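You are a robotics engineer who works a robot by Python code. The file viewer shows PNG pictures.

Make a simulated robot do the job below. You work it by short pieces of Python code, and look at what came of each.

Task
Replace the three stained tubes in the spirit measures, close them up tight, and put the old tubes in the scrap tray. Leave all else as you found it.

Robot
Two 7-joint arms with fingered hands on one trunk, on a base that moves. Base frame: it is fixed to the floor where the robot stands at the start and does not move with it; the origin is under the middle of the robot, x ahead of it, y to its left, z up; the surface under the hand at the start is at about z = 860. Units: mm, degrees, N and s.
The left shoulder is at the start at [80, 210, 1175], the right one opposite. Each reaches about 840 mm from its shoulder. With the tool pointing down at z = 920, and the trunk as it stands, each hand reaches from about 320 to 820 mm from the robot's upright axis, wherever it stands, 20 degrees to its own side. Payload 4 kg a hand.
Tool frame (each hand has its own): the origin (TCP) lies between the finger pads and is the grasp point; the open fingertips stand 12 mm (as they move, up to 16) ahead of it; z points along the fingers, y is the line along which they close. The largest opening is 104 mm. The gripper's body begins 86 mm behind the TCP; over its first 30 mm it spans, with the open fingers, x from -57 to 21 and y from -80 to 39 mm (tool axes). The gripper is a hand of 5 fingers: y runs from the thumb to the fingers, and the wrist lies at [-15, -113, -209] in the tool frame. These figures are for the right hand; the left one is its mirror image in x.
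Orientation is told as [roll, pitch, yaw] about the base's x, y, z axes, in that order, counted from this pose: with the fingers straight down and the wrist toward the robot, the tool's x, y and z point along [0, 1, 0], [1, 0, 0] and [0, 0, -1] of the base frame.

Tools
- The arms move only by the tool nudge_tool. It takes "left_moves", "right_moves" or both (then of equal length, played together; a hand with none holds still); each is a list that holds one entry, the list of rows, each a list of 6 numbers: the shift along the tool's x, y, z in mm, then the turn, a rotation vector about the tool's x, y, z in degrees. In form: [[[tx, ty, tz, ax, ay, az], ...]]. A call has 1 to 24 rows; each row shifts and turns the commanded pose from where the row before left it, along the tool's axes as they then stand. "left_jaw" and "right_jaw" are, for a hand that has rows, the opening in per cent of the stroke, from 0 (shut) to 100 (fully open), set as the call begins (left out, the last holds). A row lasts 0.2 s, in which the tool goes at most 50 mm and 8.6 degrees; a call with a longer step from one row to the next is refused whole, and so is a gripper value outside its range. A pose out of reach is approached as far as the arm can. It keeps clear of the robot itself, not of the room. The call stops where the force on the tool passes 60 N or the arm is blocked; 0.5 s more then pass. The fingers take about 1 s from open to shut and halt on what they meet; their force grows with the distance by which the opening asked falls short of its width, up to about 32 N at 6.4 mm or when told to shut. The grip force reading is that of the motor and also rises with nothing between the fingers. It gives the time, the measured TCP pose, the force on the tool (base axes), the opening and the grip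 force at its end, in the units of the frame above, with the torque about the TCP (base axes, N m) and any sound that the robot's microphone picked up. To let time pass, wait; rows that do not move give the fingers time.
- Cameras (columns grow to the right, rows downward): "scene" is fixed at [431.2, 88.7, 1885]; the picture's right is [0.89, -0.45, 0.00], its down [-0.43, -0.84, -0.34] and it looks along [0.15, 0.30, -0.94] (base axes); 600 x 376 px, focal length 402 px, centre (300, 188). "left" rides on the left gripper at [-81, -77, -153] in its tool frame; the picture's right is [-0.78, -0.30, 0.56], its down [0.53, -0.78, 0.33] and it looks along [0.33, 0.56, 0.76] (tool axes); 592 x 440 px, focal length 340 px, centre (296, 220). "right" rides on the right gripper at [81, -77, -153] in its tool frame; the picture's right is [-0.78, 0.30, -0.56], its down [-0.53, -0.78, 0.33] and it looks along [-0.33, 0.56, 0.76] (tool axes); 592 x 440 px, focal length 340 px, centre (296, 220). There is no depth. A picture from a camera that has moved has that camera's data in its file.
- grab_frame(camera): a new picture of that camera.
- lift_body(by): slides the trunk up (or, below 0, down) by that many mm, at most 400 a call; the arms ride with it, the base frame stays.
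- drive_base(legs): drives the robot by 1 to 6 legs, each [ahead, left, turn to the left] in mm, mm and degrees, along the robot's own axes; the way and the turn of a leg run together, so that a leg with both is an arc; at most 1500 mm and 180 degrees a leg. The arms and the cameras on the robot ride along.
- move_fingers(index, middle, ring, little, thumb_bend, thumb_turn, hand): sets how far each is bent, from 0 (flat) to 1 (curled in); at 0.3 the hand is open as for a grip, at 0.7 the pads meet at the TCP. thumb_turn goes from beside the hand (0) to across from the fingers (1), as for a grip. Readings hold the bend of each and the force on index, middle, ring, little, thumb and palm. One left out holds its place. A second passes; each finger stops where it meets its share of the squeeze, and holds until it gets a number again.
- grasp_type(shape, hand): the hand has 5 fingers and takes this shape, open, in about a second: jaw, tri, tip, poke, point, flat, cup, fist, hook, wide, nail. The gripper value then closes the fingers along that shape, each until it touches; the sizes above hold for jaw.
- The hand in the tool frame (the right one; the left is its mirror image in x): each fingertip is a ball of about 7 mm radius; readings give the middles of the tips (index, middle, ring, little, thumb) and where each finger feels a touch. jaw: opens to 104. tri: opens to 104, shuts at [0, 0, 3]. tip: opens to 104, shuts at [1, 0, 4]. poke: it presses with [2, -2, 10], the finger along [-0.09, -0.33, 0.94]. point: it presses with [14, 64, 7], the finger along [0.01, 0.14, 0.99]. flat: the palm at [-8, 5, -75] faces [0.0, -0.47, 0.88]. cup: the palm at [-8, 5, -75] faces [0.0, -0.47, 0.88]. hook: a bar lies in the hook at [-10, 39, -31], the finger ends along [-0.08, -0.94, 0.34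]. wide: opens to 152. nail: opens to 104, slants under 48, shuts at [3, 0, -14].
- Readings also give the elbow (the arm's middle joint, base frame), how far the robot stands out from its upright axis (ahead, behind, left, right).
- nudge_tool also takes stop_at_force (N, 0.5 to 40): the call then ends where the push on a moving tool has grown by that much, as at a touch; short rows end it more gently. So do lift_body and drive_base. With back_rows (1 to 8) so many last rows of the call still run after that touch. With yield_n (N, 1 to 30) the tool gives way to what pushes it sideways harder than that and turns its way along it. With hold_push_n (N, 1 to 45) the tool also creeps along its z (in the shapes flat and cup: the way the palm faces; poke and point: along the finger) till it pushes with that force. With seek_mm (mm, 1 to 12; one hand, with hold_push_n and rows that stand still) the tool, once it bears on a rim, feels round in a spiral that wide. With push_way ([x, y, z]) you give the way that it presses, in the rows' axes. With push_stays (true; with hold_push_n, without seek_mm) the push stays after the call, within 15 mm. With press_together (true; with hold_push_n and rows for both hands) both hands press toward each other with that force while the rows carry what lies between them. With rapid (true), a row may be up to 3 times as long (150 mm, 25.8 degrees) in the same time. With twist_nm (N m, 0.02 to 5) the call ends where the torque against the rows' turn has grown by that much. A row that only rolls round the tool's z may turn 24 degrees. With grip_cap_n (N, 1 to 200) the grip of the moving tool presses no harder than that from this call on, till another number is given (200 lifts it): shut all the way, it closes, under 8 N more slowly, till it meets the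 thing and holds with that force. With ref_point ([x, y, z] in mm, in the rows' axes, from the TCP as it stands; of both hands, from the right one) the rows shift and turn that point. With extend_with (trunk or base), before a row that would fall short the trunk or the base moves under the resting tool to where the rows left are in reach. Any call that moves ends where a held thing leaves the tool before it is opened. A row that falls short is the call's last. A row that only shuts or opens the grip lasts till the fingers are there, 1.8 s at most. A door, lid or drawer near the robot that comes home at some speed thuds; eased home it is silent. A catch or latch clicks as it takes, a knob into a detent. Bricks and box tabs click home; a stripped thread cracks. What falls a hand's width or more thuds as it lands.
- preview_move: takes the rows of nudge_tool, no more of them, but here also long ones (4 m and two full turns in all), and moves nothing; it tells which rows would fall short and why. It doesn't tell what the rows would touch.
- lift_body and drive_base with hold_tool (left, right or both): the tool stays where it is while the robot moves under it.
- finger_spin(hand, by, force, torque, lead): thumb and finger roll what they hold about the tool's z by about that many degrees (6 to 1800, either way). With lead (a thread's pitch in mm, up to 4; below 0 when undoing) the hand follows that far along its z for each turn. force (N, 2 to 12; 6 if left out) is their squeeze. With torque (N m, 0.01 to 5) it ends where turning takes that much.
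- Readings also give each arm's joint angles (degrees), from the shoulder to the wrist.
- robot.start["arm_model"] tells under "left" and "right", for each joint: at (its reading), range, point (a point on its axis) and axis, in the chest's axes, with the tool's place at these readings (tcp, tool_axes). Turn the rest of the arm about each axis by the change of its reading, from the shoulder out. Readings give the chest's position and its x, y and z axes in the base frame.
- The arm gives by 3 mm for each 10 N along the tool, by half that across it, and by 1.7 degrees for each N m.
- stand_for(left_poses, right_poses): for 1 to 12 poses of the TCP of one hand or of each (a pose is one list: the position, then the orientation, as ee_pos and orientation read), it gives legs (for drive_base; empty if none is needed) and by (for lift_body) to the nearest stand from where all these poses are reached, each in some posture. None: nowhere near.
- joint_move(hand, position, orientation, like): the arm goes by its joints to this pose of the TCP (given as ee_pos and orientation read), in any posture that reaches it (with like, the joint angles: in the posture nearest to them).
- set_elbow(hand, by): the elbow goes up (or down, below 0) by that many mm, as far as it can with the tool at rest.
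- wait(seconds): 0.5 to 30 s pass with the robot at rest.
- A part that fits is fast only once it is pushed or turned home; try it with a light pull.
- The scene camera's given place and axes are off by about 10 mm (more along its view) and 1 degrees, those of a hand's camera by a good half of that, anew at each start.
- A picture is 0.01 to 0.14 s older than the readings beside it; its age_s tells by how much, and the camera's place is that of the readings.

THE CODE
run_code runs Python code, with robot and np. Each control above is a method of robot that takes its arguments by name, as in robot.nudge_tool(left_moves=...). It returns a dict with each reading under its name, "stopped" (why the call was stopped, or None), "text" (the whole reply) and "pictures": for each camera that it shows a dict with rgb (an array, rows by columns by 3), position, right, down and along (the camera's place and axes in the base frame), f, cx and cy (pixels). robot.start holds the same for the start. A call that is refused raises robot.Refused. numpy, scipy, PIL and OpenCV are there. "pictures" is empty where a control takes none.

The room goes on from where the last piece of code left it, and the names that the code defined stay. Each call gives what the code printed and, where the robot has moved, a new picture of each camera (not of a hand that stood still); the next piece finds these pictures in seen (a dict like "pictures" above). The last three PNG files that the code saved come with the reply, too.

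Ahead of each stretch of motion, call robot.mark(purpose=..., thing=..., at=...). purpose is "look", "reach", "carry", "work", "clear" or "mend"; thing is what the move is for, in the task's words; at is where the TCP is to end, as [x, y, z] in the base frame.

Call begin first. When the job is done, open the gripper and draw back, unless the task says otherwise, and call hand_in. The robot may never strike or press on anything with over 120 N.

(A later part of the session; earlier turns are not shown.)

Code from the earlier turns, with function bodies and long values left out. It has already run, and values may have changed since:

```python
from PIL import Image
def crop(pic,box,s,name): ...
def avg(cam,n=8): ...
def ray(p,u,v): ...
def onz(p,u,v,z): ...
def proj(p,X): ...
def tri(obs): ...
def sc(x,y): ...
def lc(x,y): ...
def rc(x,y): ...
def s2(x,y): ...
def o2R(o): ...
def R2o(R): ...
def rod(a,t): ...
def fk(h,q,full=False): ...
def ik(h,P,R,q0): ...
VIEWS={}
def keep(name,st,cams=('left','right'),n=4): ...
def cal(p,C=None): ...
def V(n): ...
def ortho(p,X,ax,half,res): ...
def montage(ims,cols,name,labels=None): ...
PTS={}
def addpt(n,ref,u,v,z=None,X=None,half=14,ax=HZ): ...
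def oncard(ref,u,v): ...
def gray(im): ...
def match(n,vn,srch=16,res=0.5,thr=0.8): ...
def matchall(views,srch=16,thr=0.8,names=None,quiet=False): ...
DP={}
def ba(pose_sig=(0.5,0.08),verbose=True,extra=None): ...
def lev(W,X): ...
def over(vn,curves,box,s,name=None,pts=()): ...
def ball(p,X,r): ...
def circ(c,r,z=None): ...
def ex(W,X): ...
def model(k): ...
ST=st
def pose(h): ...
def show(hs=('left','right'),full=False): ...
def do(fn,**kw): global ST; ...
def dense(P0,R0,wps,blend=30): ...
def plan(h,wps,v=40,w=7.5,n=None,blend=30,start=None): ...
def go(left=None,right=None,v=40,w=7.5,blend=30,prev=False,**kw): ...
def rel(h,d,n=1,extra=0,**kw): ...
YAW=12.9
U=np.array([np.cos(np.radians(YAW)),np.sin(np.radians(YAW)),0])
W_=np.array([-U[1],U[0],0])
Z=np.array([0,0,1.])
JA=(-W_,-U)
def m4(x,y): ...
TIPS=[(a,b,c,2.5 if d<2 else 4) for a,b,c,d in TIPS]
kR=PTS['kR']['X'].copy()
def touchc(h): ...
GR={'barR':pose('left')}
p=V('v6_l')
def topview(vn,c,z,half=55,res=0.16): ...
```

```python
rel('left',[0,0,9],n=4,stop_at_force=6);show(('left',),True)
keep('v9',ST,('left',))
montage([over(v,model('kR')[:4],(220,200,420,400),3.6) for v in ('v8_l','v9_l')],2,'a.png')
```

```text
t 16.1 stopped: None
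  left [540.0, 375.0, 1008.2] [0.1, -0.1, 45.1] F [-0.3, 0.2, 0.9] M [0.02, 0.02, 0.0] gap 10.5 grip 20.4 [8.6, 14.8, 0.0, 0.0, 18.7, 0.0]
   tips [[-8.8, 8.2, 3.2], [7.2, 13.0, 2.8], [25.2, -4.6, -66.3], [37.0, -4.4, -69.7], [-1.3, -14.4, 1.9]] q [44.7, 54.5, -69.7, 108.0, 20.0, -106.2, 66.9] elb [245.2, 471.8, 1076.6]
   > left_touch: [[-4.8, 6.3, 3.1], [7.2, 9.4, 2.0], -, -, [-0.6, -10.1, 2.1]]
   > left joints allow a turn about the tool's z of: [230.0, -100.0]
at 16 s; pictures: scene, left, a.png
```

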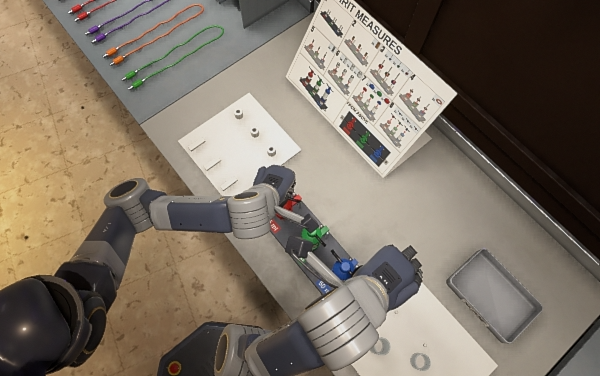

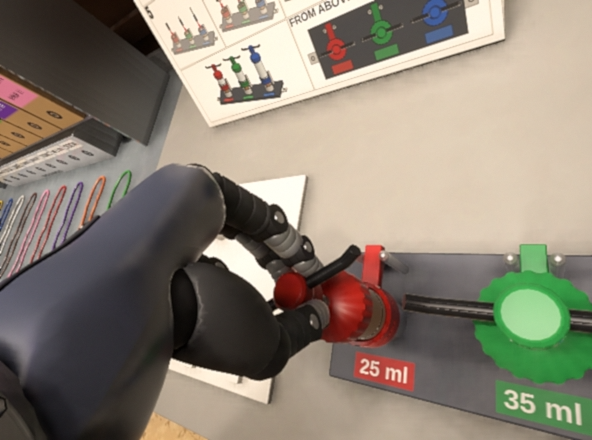

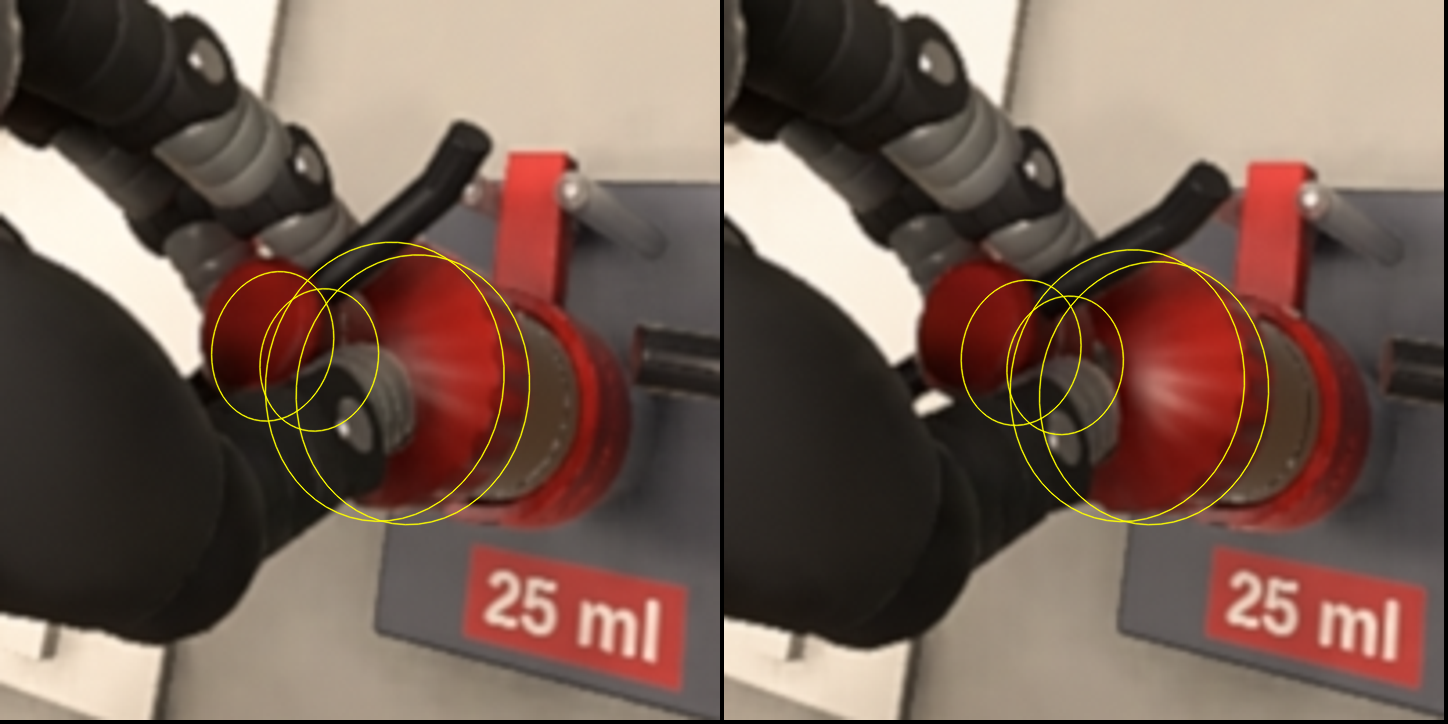

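```python
for n,(x,y) in dict(b3=(575,200),b2=(438,288),b1=(314,368),pl3=(568,580),pl2=(422,655)).items():
    print(n,onz(V('v2_l'),200+x/3.5,160+y/3.5,868).round())
robot.mark(purpose='carry',thing='push bar of the 25 ml measure',at=[512,560,882])
P,R=pose('left')
go(left=[(P+Z*32,45)],v=20);show(('left',),True)
keep('v10',ST,('left',))
over('v10_l',[],(220,200,420,400),6,'a.png');
```

```text
b3 [586. 550. 868.]
b2 [569. 625. 868.]
b1 [552. 699. 868.]
pl3 [427. 591. 868.]
pl2 [411. 662. 868.]
t 17.0 stopped: None
  left [539.7, 373.3, 1040.0] [0.1, -0.1, 45.1] F [-1.1, -0.2, 0.8] M [-0.01, -0.02, 0.03] gap 10.8 grip 19.5 [9.4, 15.3, 0.0, 0.0, 18.1, 0.0]
   tips [[-8.8, 8.2, 3.2], [8.4, 14.7, 3.4], [25.2, -4.6, -66.3], [37.0, -4.4, -69.7], [0.0, -13.8, 2.3]] q [42.7, 58.8, -65.8, 108.7, 24.1, -110.4, 66.8] elb [261.2, 479.9, 1091.5]
   > left_touch: [[-4.2, 5.8, 2.8], [6.7, 10.3, 2.8], -, -, [1.1, -10.0, 2.3]]
   > left joints allow a turn about the tool's z of: [230.0, -120.0]
at 17 s; pictures: scene, left, a.png
```

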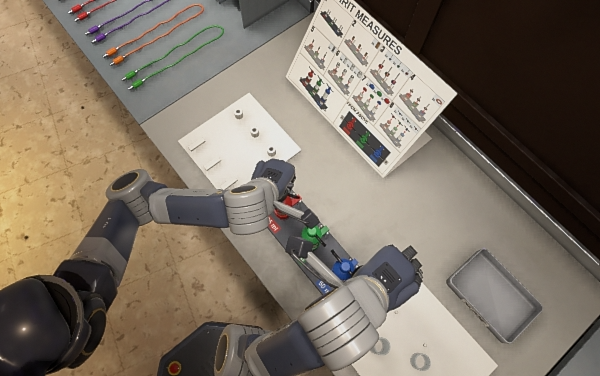

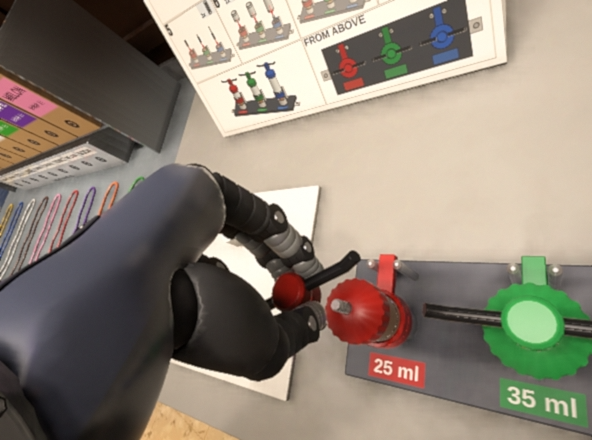

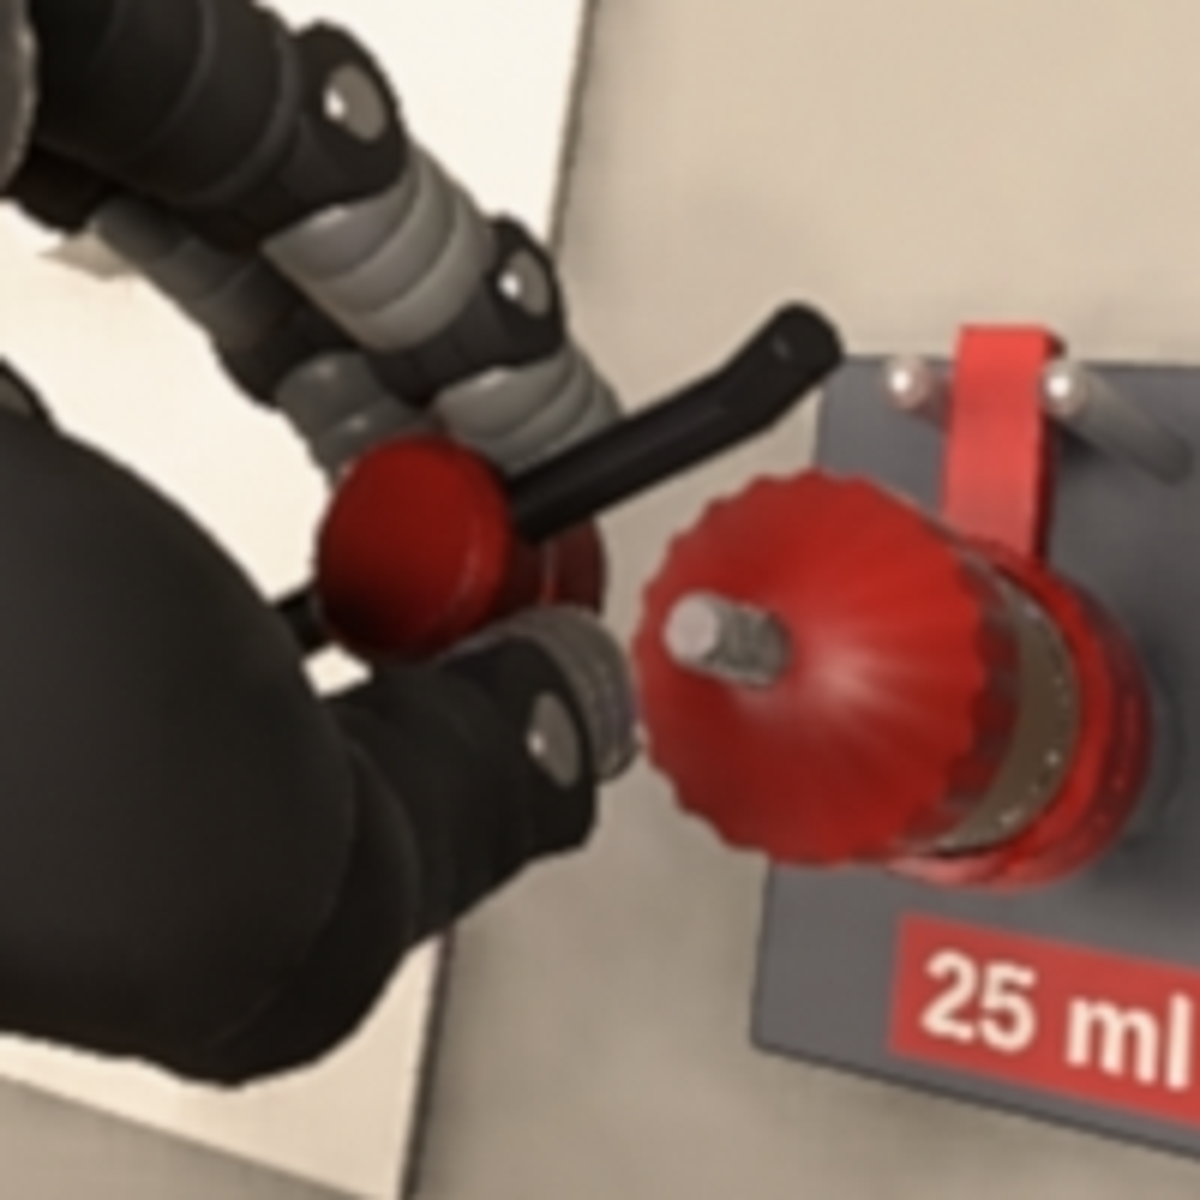

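```python
PARK=np.array([514,540,0.])
go(left=[(np.array([525,470,1030]),30),(PARK+Z*945,YAW),(PARK+Z*897,YAW)],v=38);show(('left',))
keep('v11',ST,('left',))
rel('left',[0,0,-26],n=10,stop_at_force=2.5);show(('left',),True)
keep('v12',ST,('left',))
over('v12_l',[],(220,200,420,400),5,'a.png');
```

```text
t 19.3 stopped: None
  left [514.4, 541.6, 895.9] [-0.1, 0.2, 13.1] F [-0.1, 0.2, -0.1] M [-0.01, 0.02, 0.0] gap 11.7 grip 20.2 [6.2, 12.1, 0.0, 0.0, 16.3, 0.1]
   > left_touch: [[-3.8, 5.8, 1.3], [10.8, 9.9, 2.7], -, -, [2.0, -8.8, 2.4]]
   > left joints allow a turn about the tool's z of: [120.0, -110.0]
t 21.5 stopped: stopped in row 9 (left hand): the force on the tool changed by as much as was asked; the commanded pose now lies on the row's line, as far along as the tool got
  left [515.3, 541.6, 879.3] [-0.1, 0.2, 13.1] F [-0.9, -1.0, 0.1] M [-0.06, 0.0, 0.0] gap 11.8 grip 20.4 [6.0, 13.2, 0.0, 0.0, 18.1, 0.1]
   tips [[-8.0, 8.4, 3.0], [11.2, 13.6, 2.3], [25.2, -4.6, -66.3], [37.0, -4.4, -69.7], [1.2, -14.5, 1.6]] q [77.3, 43.2, -72.8, 85.6, 43.2, -61.5, -3.0] elb [113.5, 462.2, 1034.7]
   > left_touch: [[-4.3, 5.8, 1.8], [9.2, 9.7, 2.8], -, -, [2.3, -8.8, 2.2]]
   > left joints allow a turn about the tool's z of: [120.0, -120.0]
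   > stopped in row 9 (left hand): the force on the tool changed by as much as was asked; the commanded pose now lies on the row's line, as far along as the tool got
at 21 s; pictures: scene, left, a.png
```

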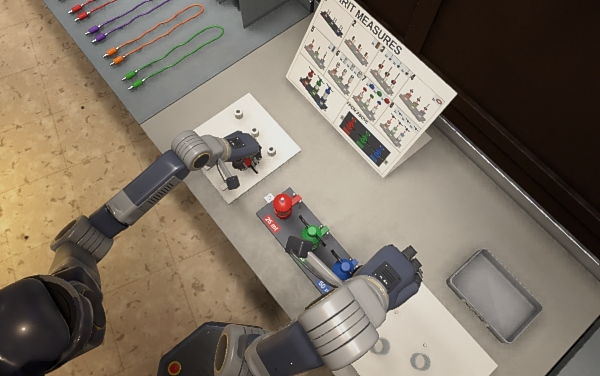

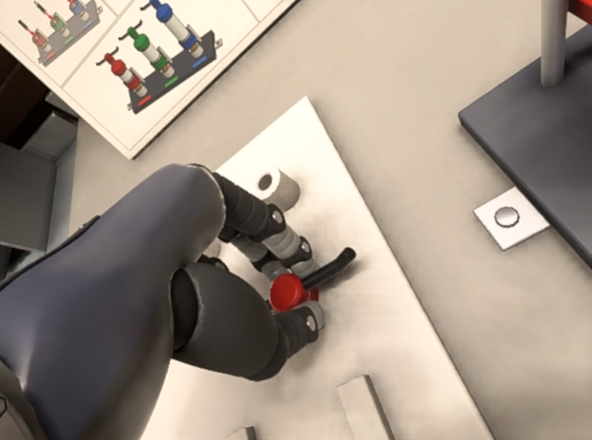

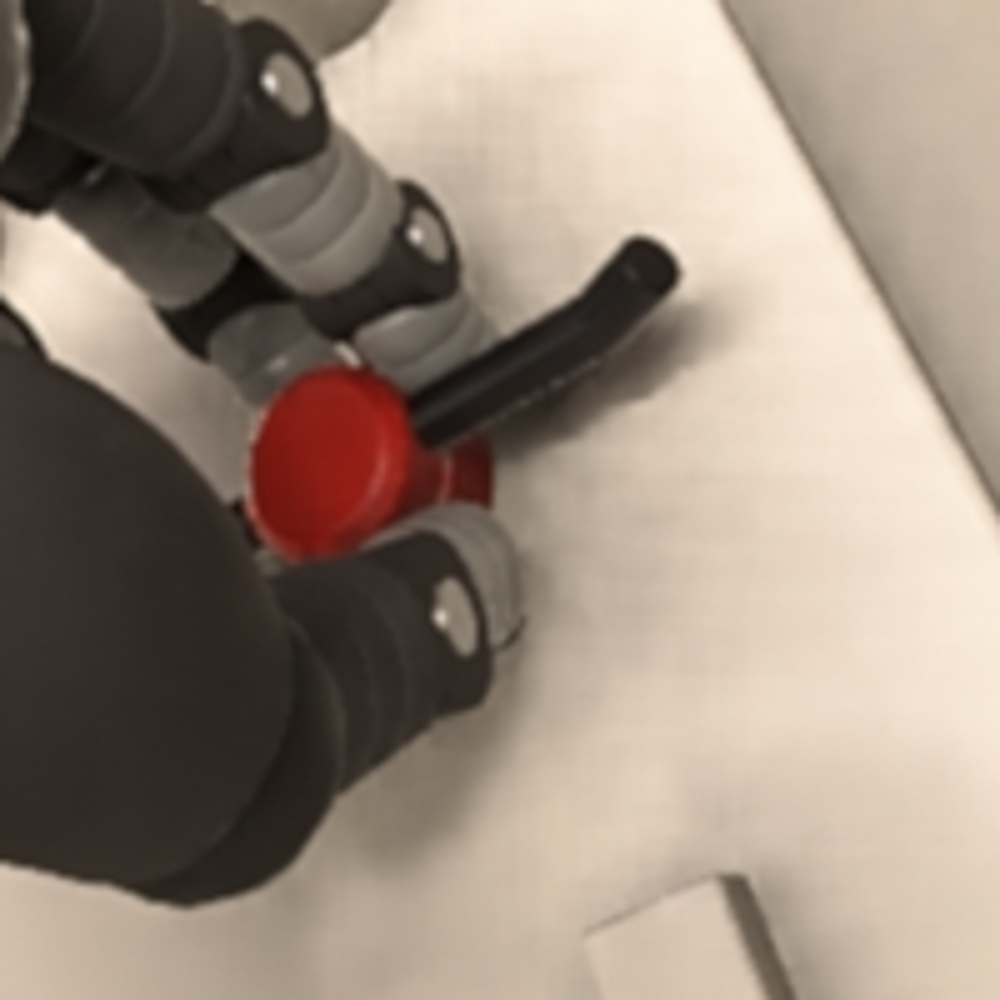

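```python
GR['barR_park']=pose('left');print(touchc('left'))
robot.mark(purpose='clear',thing='push bar of the 25 ml measure',at=[515,541,930])
do('nudge_tool',left_moves=[[[0]*6]*2],left_jaw=42);show(('left',))
keep('v13',ST,('left',))
over('v13_l',[],(220,200,420,400),5,'a.png');
for v in ('v6_l','v7_l','v5_l','v9_l','v12_l'): globals().setdefault('OLD',{})[v]=VIEWS.pop(v)
matchall(['v4_l','v8_l','v10_l','v11_l','v13_l'],srch=6,names=[n for n in PTS if n not in('kR','kG','kB')],thr=0.88)
```

```text
(array([4.5, 0.1]), 15.0, array([514.4, 546.1, 879.3]))
t 23.2 stopped: None
  left [515.4, 541.5, 879.7] [-0.1, 0.2, 13.1] F [-0.3, 0.2, 1.3] M [-0.01, 0.03, 0.0] gap 47.9 grip 2.3 [0.0, 0.1, 0.0, 0.1, 1.3, 0.1]
   > left_mean force: [-0.13, -0.04, 1.08]
   > left_touch: [-, -, -, -, [-3.9, -33.1, 12.0]]
   > right_mean force: [-0.11, 0.11, -0.07]
   > left joints allow a turn about the tool's z of: [120.0, -120.0]
lab25  v4_l:0.95 v8_l:0.93 v10_l:0.95
lab35  v4_l:0.97 v8_l:0.94 v10_l:0.95
lab50 
tabL  v13_l:0.89
tabR 
rm1 
rm2 
lm2  v8_l:0.94 v10_l:0.94 v11_l:0.99 v13_l:0.99
lm3 
cR  v4_l:0.98 v8_l:0.97 v10_l:0.97
cG  v4_l:0.96 v10_l:0.97
cB  v4_l:0.97 v10_l:0.97
c7 
c1  v4_l:1.00
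cS 
c7b  v4_l:0.99
lab25a  v4_l:0.93 v8_l:0.91 v10_l:0.93
lab25b  v4_l:0.94 v8_l:0.94 v10_l:0.96
lab35a  v4_l:0.95 v8_l:0.94 v10_l:0.95
lab35b  v4_l:0.96 v8_l:0.95 v10_l:0.96
lab50a 
lab50b
at 23 s; pictures: scene, left, a.png
```

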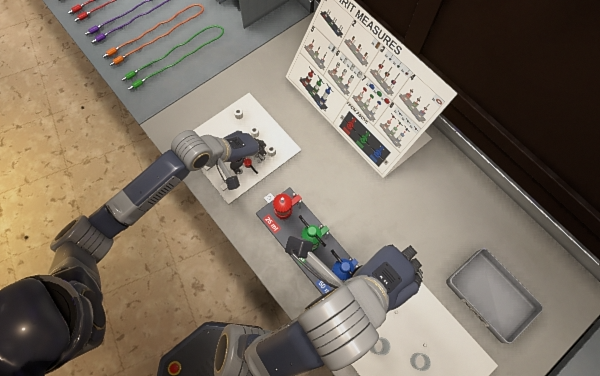

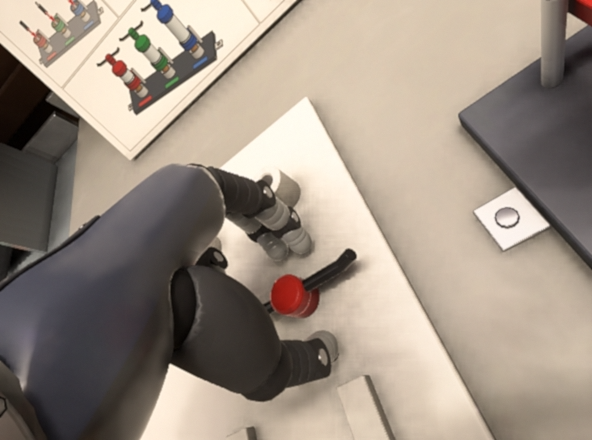

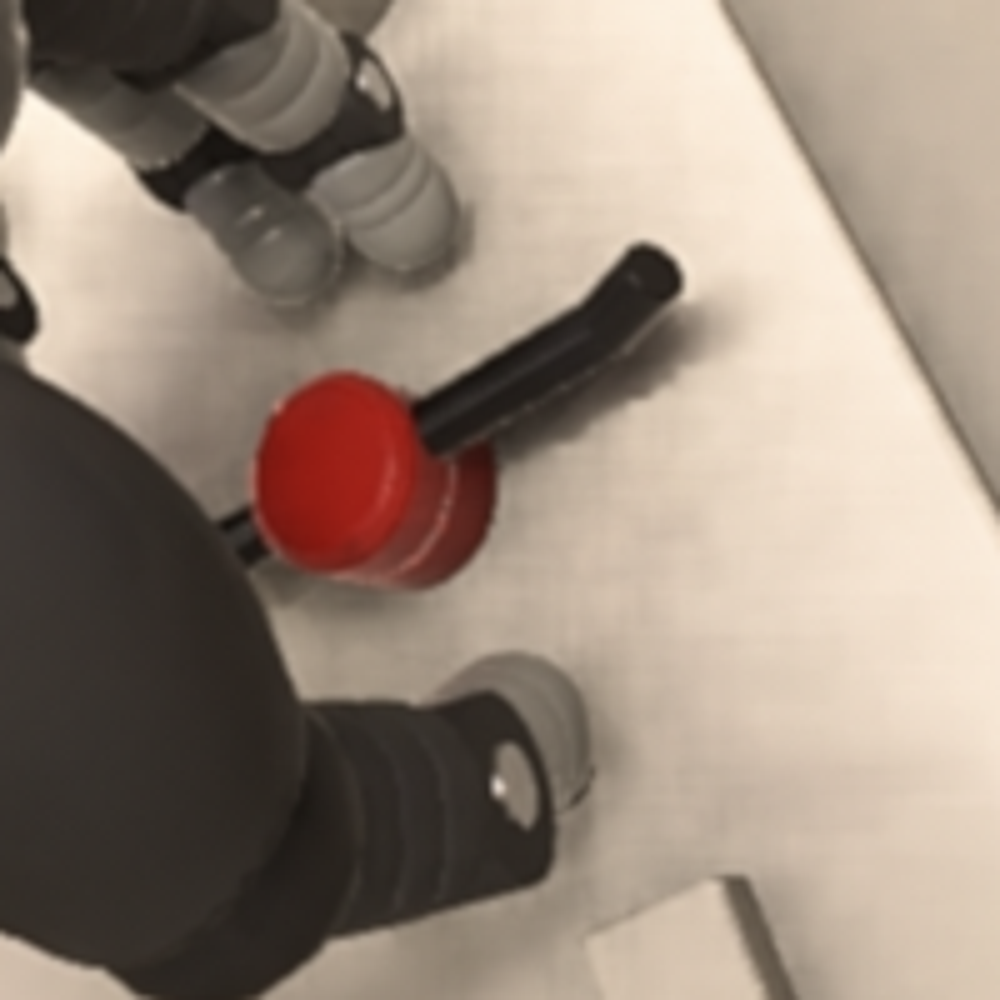

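```python
def ex(W,X): return np.concatenate([lev(W,X),[(X['lm2'][2]-868.3)/0.8]]+[(proj(W[v],P)-uv)/s for v,P,uv,s in TIPS])
PTS['kR']['obs']['v4_l']=np.array([220+293/4,200+371/4])
ba(extra=ex)
print({k:v.round(2) for k,v in DP.items()})
kR=PTS['kR']['X'].copy()
a=over('v10_l',[circ(kR,22.5,kR[2]-33),circ(kR,22.5,kR[2]-45),circ(kR,3,kR[2]-4),circ(kR,4,kR[2]-20)],(300,250,430,380),5.5)
c=np.array([514.4,546.1,868])
b=over('v13_l',[circ(c,10,868),circ(c,11,887.5)],(240,230,370,360),5.5)
p=V('v8_l');g=PTS['kG']['X']
d=over('v8_l',[circ(g,11,g[2]-1),circ(g,22.5,g[2]-33)],(462,250,592,380),5.5)
e=over('v4_l',[circ(g,11,g[2]-1),circ(g,22.5,g[2]-33),circ(g,22.5,g[2]-45),circ(g,23,928),circ(g,18.5,928)],(425,130,575,280),4.76)
montage([a,b,d,e],2,'a.png')
```

```text
left [-1.62 -5.13 -1.56 -0.1  -0.22  0.03] [0.61 0.62 0.75 0.09 0.09 0.11]
right [ 3.22 -5.67 -2.02  0.37  0.07  0.48] [1.11 1.03 1.23 0.16 0.17 0.12]
scene [ 2.04  3.67 14.73  1.01  0.29 -0.51] [3.06 3.14 1.74 0.18 0.18 0.12]
rms 0.13 []
lab25 [499.7 365.3 872.3] [0.6 0.6 0.9]
lab35 [523.3 263.1 872.3] [0.7 0.6 0.9]
lab50 [546.6 160.7 872.3] [0.8 0.7 0.9]
tabL [524.5 435.1 865.9] [0.6 0.6 0.9]
tabR [599.5 110.4 866. ] [0.9 0.8 1. ]
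rm1 [758.6 102.1 867.9] [1.2 0.9 0.9]
rm2 [508.5  44.3 867.9] [1.  0.9 0.8]
lm2 [663.2 521.6 867.9] [0.7 0.7 0.7]
lm3 [419.5 464.5 867.9] [0.6 0.7 0.9]
kR [ 537.9  374.2 1004.7] [0.6 0.5 0.8]
kG [ 562.4  272.  1018.4] [0.8 0.6 1.1]
kB [ 586.2  170.7 1039.8] [1.2 0.9 1.9]
cR [806.5 513.2 903.7] [1.1 1.  1.1]
cG [818.6 460.  904.3] [1.2 0.9 1.2]
cB [831.  407.1 904.3] [1.2 0.8 1.2]
c7 [ 873.1  511.1 1016. ] [1.6 1.  1.2]
c1 [ 848.6  726.2 1059.7] [1.4 1.3 1.1]
cS [ 877.2  754.6 1114.5] [3.9 3.  1.6]
c7b [843.7 517.  968.8] [1.3 1.  1.1]
lab25a [496.2 379.  872.3] [0.6 0.6 0.9]
lab25b [502.  353.7 872.4] [0.6 0.6 0.9]
lab35a [520.  276.8 872.3] [0.7 0.6 1. ]
lab35b [525.9 251.4 872. ] [0.7 0.6 1. ]
lab50a [543.4 174.1 872. ] [0.8 0.7 1. ]
lab50b [549.1 148.8 872.3] [0.8 0.7 1. ]
{'v0_l': array([-0.31,  0.57, -0.89, -0.07, -0.04,  0.01]), 'v0_r': array([ 0.36, -0.4 , -0.07,  0.05,  0.06,  0.03]), 'v1_l': array([ 0.53, -0.14,  0.19, -0.01,  0.03,  0.04]), 'v1_r': array([-0.12,  0.52, -0.  , -0.08, -0.03, -0.03]), 'v2_l': array([-0.22, -0.77,  0.74, -0.  , -0.  , -0.02]), 'v2_r': array([-0.15, -0.28,  0.02,  0.04, -0.02,  0.02]), 'v3_l': array([ 0.29,  0.01,  1.6 ,  0.07,  0.04, -0.03]), 'v4_l': array([-0.37, -0.02, -0.22, -0.  , -0.08,  0.06]), 'v8_l': array([ 0.24,  0.35,  0.06, -0.05,  0.04,  0.01]), 'v10_l': array([-0.13, -0.08, -1.08,  0.03,  0.02, -0.05]), 'v11_l': array([-0.15, -0.09, -0.02,  0.01, -0.02, -0.01]), 'v13_l': array([ 0.09,  0.04, -0.43,  0.01, -0.  , -0.01])}
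at 23 s; pictures: a.png
```

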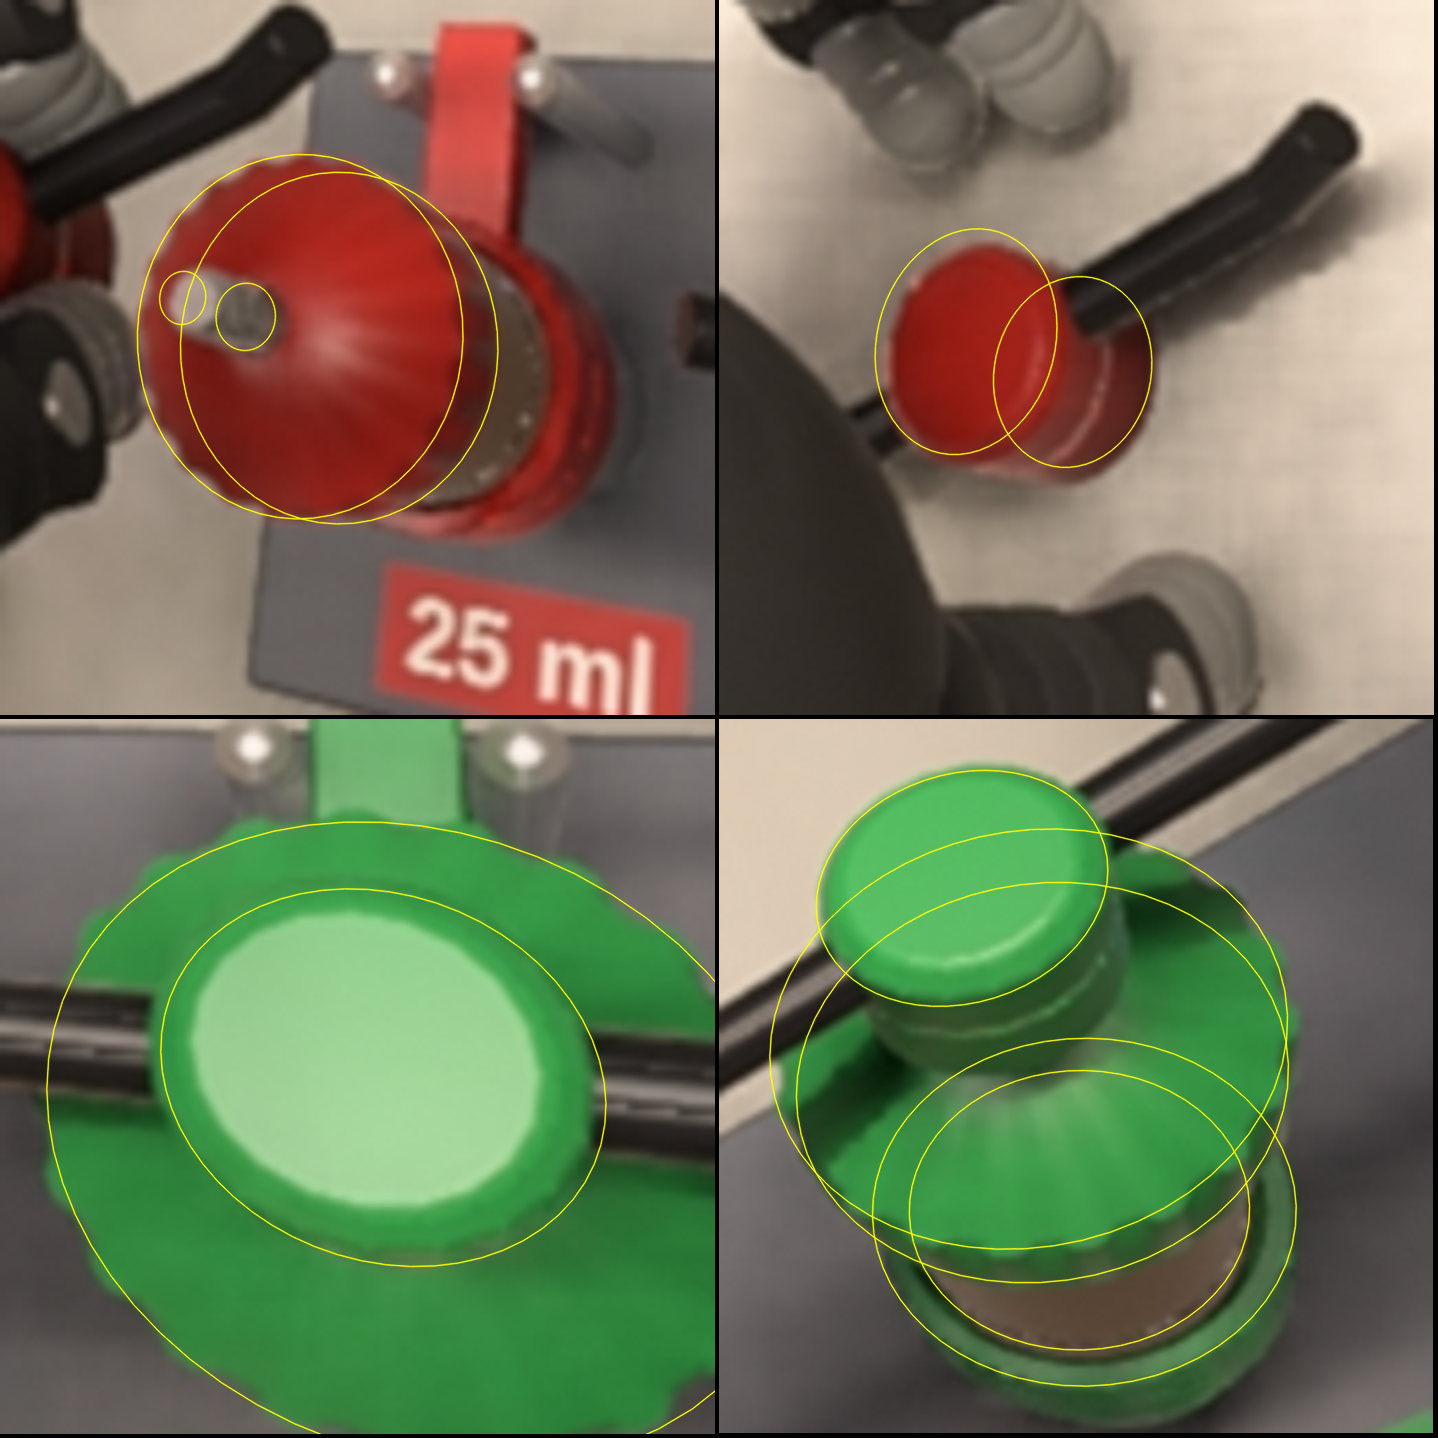

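```python
def uv2w(u,v,z=0): return U*u+W_*v+Z*z
kG=PTS['kG']['X'].copy();kB=PTS['kB']['X'].copy()
g=tri([(V('v8_l'),462+(1080-719+5)/5.5*0+ (366)/5.5,250+(1058-719)/5.5),(V('v4_l'),425+(961-719)/4.76,130+(878-719)/4.76),(V('v3_l'),*m4(991,145))]);print(g,kG)
kG=(kG+g[0])/2
robot.mark(purpose='reach',thing='push bar of the 35 ml measure',at=list(kG-Z*5))
P,R=pose('left')
Lw=[(P+Z*60,YAW),(np.array([530,470,1045]),YAW),(kG+Z*45+W_*25,YAW),(kG+Z*22,YAW)]
Rw=[(np.array([610,-20,1170]),YAW+5),(np.array([635,-125,1050]),YAW+10)]
go(left=Lw,right=Rw,prev=True)
go(left=Lw,right=Rw,right_jaw=65);show(full=True)
keep('v14',ST)
```

```text
(array([ 562.9,  271.8, 1017.3]), [0.6, 0.4, 0.3]) [ 562.44313376  272.0480399  1018.39708794]
12 every row is in reach
left fingertips at the last pose, as now bent (base frame): [[591.0, 269.0, 1035.0], [590.0, 287.0, 1036.0], [548.0, 294.0, 1094.0], [544.0, 305.0, 1101.0], [531.0, 265.0, 1036.0]]
right fingertips at the last pose, as now bent (base frame): [[686.0, -98.0, 1048.0], [693.0, -113.0, 1047.0], [700.0, -129.0, 1051.0], [704.0, -144.0, 1070.0], [580.0, -149.0, 1049.0]]
t 26.7 stopped: None
  left [560.5, 271.0, 1040.4] [0.1, -0.1, 12.6] F [-0.1, -0.5, -0.7] M [0.0, 0.0, 0.0] gap 41.5 grip 0.1 [0.0, 0.1, 0.0, 0.1, 0.0, 0.0]
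   tips [[-8.8, 29.0, 4.2], [9.1, 29.5, 3.8], [25.2, -7.1, -54.9], [36.8, -7.2, -61.0], [0.3, -28.8, 2.8]] q [37.1, 61.5, -69.3, 110.0, 34.8, -96.4, 52.1] elb [284.7, 467.4, 1105.6]
  right [635.3, -126.4, 1050.7] [-0.2, -0.1, 23.0] F [-0.3, 0.4, 0.1] M [-0.05, 0.01, -0.01] gap 65.8 grip 0.2 [0.1, 0.0, 0.1, 0.0, 0.0, 0.0]
   tips [[6.2, 39.4, 3.7], [-10.7, 40.5, 3.8], [-26.5, 42.0, 0.2], [-41.4, 41.7, -11.6], [-0.2, -40.7, 3.0]] q [-34.1, 75.6, 78.4, 110.1, -42.6, -98.3, -75.5] elb [409.0, 76.9, 1177.9]
   > left joints allow a turn about the tool's z of: [210.0, -140.0]
   > right joints allow a turn about the tool's z of: [210.0, -120.0]
at 27 s; pictures: scene, right, left
```

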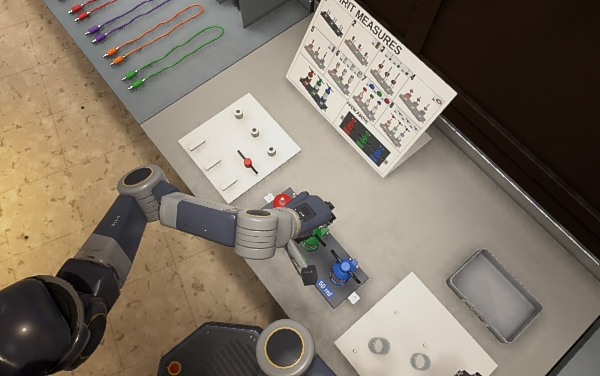

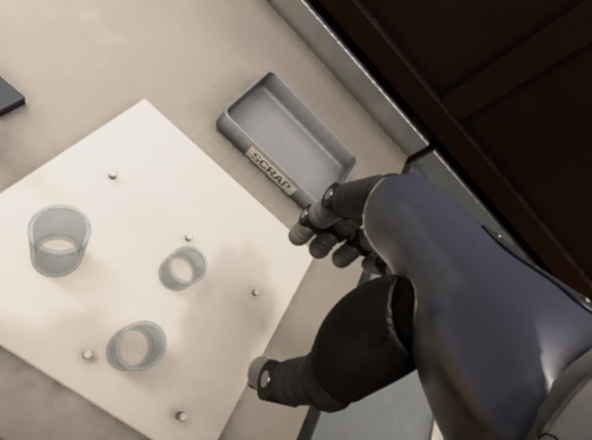

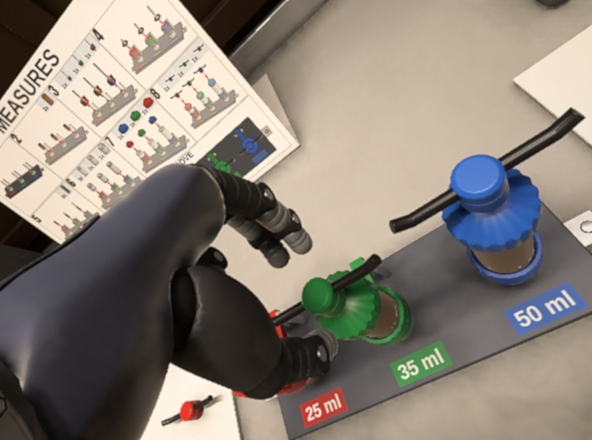

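```python
def knobfit(vn,X0,r=11,col=None):
    return over(vn,[circ(X0,r,X0[2]-1),circ(X0,22.5,X0[2]-33)],(240,220,400,380),4.4)
montage([knobfit('v14_l',kG),over('v14_l',[circ(kB,11,kB[2]-1),circ(kB,22.5,kB[2]-33),circ(kB,23,928)],(420,135,580,295),4.4)],2,'a.png')
go(left=[(kG-Z*5,YAW)],v=15);show(('left',))
do('nudge_tool',left_moves=[[[0]*6]*2],left_jaw=0,grip_cap_n=20);show(('left',));print(touchc('left'))
GR['barG']=pose('left')
robot.mark(purpose='work',thing='push bar of the 35 ml measure',at=list(kG+Z*5))
c=touchc('left')[0]
do('nudge_tool',left_moves=[[[0,0,0,0,0,-4]]*6],ref_point=[float(c[0])*0.6,float(c[1]),0],twist_nm=0.45);show(('left',),True)
```

```text
t 27.6 stopped: None
  left [563.3, 271.1, 1011.7] [0.2, 0.0, 13.1] F [0.3, 0.7, -0.2] M [0.0, -0.01, 0.0] gap 41.5 grip 0.1 [0.1, 0.0, 0.0, 0.1, 0.1, 0.1]
   > left joints allow a turn about the tool's z of: [210.0, -120.0]
t 29.3 stopped: None
  left [563.2, 271.1, 1011.7] [0.2, 0.0, 13.1] F [0.1, 0.7, -0.3] M [0.0, -0.04, 0.02] gap 12.9 grip 14.5 [5.7, 5.4, 0.1, 0.1, 10.2, 0.0]
   > left_mean force: [0.02, -0.09, 0.11]
   > left_touch: [[-7.7, 7.0, 3.9], [6.1, 8.4, 3.8], -, -, [1.1, -10.7, 3.3]]
   > right_mean force: [0.16, 0.24, 0.12]
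   > left joints allow a turn about the tool's z of: [210.0, -120.0]
(array([ 1.5, -0.2]), 15.1, array([ 562.7,  272.5, 1011.7]))
t 31.8 stopped: None
  left [563.4, 271.3, 1011.6] [-0.2, -0.2, 36.7] F [0.4, -0.5, 0.5] M [0.02, -0.04, -0.15] gap 10.9 grip 19.9 [10.5, 11.5, 0.0, 0.0, 19.0, 0.0]
   tips [[-9.0, 8.5, 2.5], [7.7, 14.1, 3.7], [24.9, -4.2, -65.4], [36.9, -5.2, -70.0], [3.1, -14.8, 3.1]] q [28.7, 57.8, -70.8, 105.4, 21.5, -108.1, 74.1] elb [306.3, 438.1, 1087.8]
   > left_touch: [[-6.1, 5.4, 2.9], [6.8, 10.1, 4.2], -, -, [2.5, -11.2, 1.5]]
   > left joints allow a turn about the tool's z of: [230.0, -100.0]
at 32 s; pictures: scene, left, a.png
```

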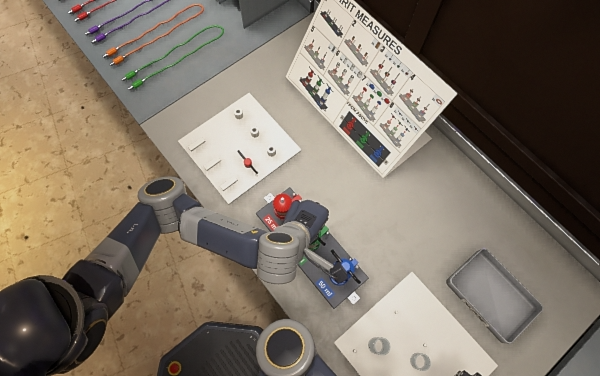

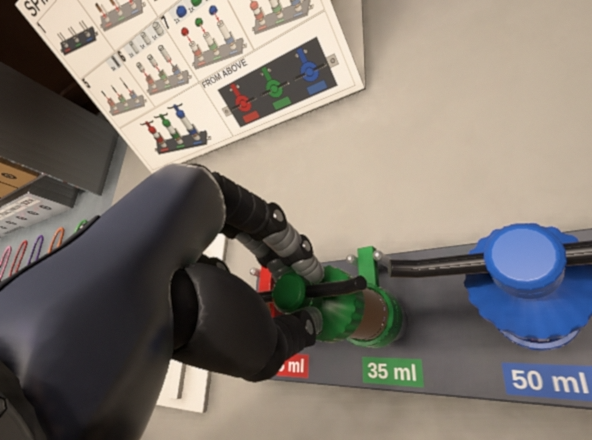

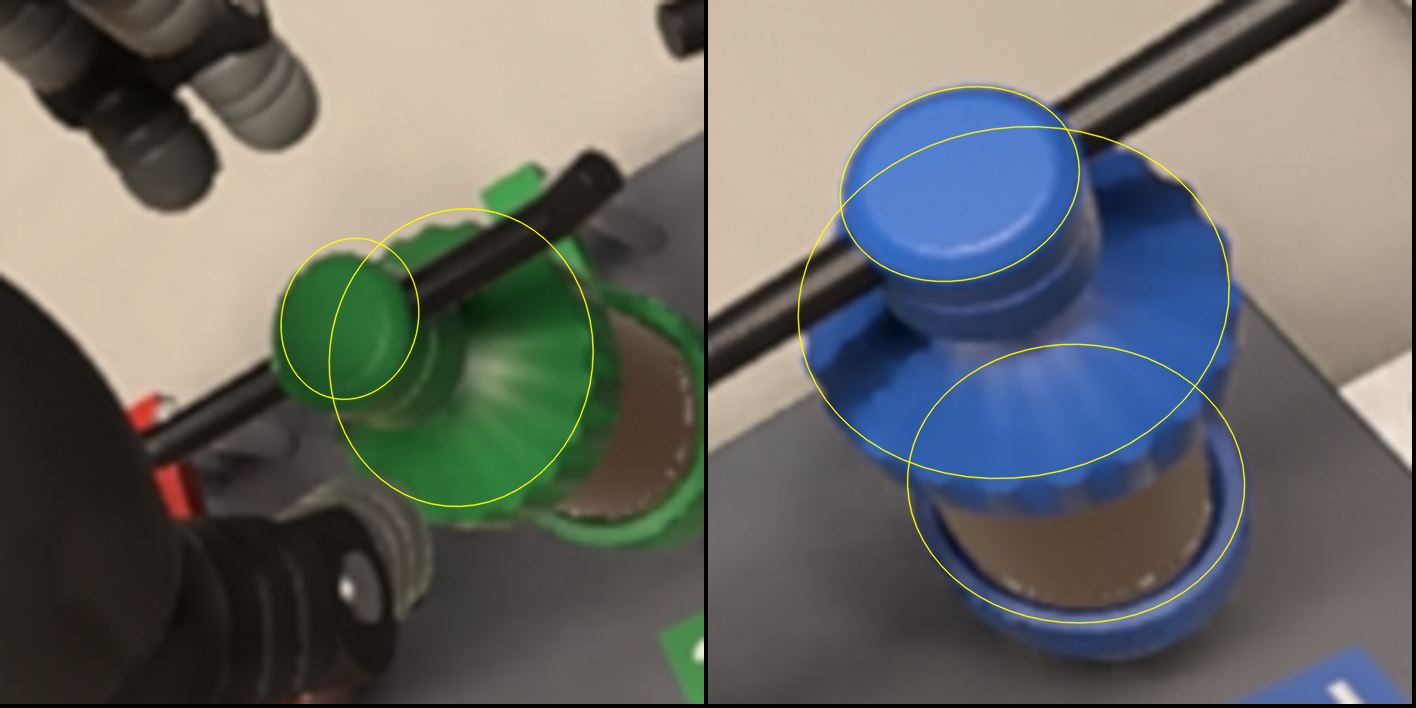

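```python
do('nudge_tool',left_moves=[[[0,0,0,0,0,-3]]*3],ref_point=[1.0,0,0],twist_nm=0.4);show(('left',),True)
```

```text
t 32.9 stopped: None
  left [563.3, 270.8, 1011.3] [-0.2, 0.1, 45.7] F [0.1, -0.3, 0.2] M [0.03, -0.05, -0.23] gap 10.7 grip 19.5 [14.3, 10.0, 0.0, 0.0, 18.1, 0.1]
   tips [[-9.0, 8.5, 2.5], [9.0, 12.7, 2.9], [24.9, -4.2, -65.4], [36.9, -5.2, -70.0], [3.1, -14.8, 3.1]] q [24.7, 58.3, -69.8, 102.5, 20.0, -113.7, 82.0] elb [321.4, 429.2, 1092.7]
   > left_touch: [[-6.5, 5.6, 3.4], [6.9, 10.4, 3.2], -, -, [2.8, -9.9, 0.9]]
   > left joints allow a turn about the tool's z of: [240.0, -90.0]
at 33 s; pictures: scene, left
```

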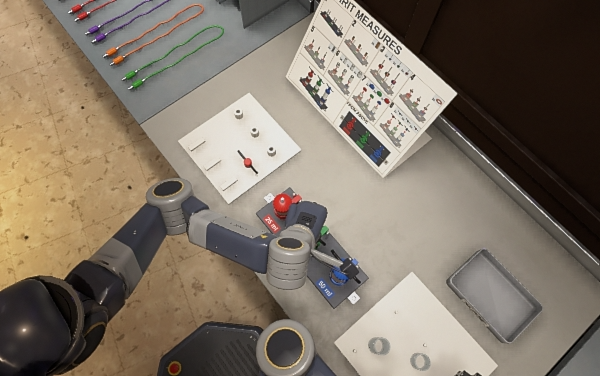

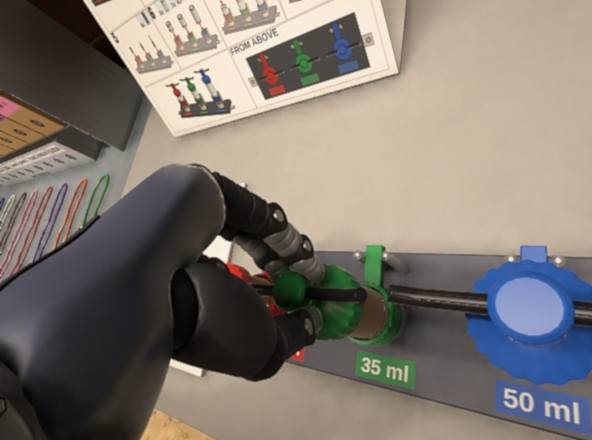

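```python
do('nudge_tool',left_moves=[[[0]*6]*2+[[0,0,0,0,0,-2.5]]*4],ref_point=[1.0,0,0],twist_nm=0.4,grip_cap_n=30,left_jaw=0);show(('left',),True)
```

```text
t 34.6 stopped: None
  left [563.6, 271.4, 1011.2] [-0.1, 0.1, 55.9] F [0.0, 0.4, 0.1] M [-0.01, -0.02, -0.01] gap 4.1 grip 30.5 [11.7, 7.6, 0.0, 0.0, 6.5, 0.0]
   tips [[-6.0, 0.7, 0.9], [9.7, 2.7, -0.3], [24.9, -4.2, -65.4], [36.9, -5.2, -70.0], [-10.2, 0.1, -0.9]] q [23.6, 68.5, -77.9, 98.6, 32.0, -115.3, 100.1] elb [345.8, 439.1, 1141.1]
   > left_touch: [[-8.9, 9.1, -17.2], [10.3, -2.2, -2.8], -, -, [-2.8, -10.3, -17.8]]
   > left joints allow a turn about the tool's z of: [250.0, -80.0]
   > heard: pop
at 35 s; pictures: scene, left
```

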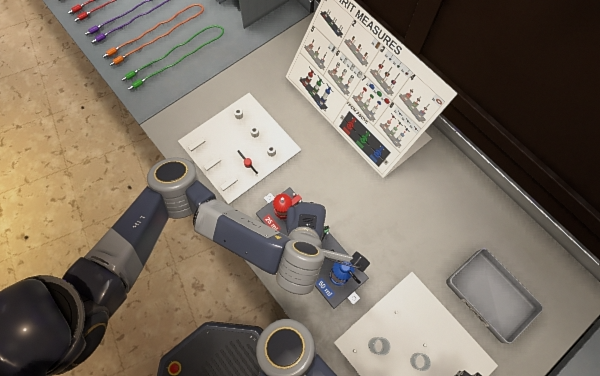

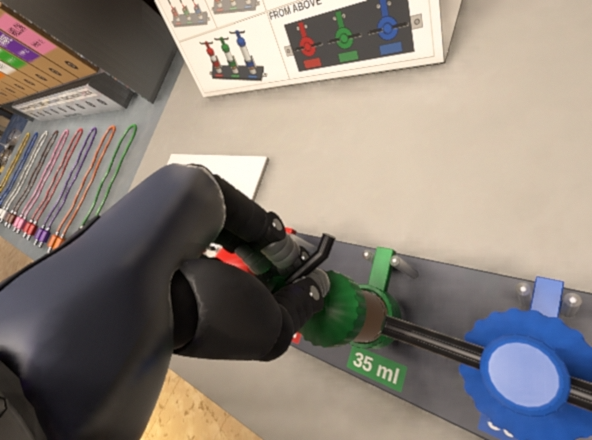

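```python
keep('v15',ST,('left','scene'))
p=V('v15_l')
im=np.array(crop(p,(190,190,420,370),6,'a.png'));Image.fromarray((255*(im/255.)**0.55).astype(np.uint8)).save('a.png')
crop(V('v15_s'),(260,180,380,300),8,'b.png')
print(ST['left_bend'])
```

```text
[0.72, 0.72, 1.0, 1.0, 0.72, 0.98]
at 35 s; pictures: a.png, b.png
```

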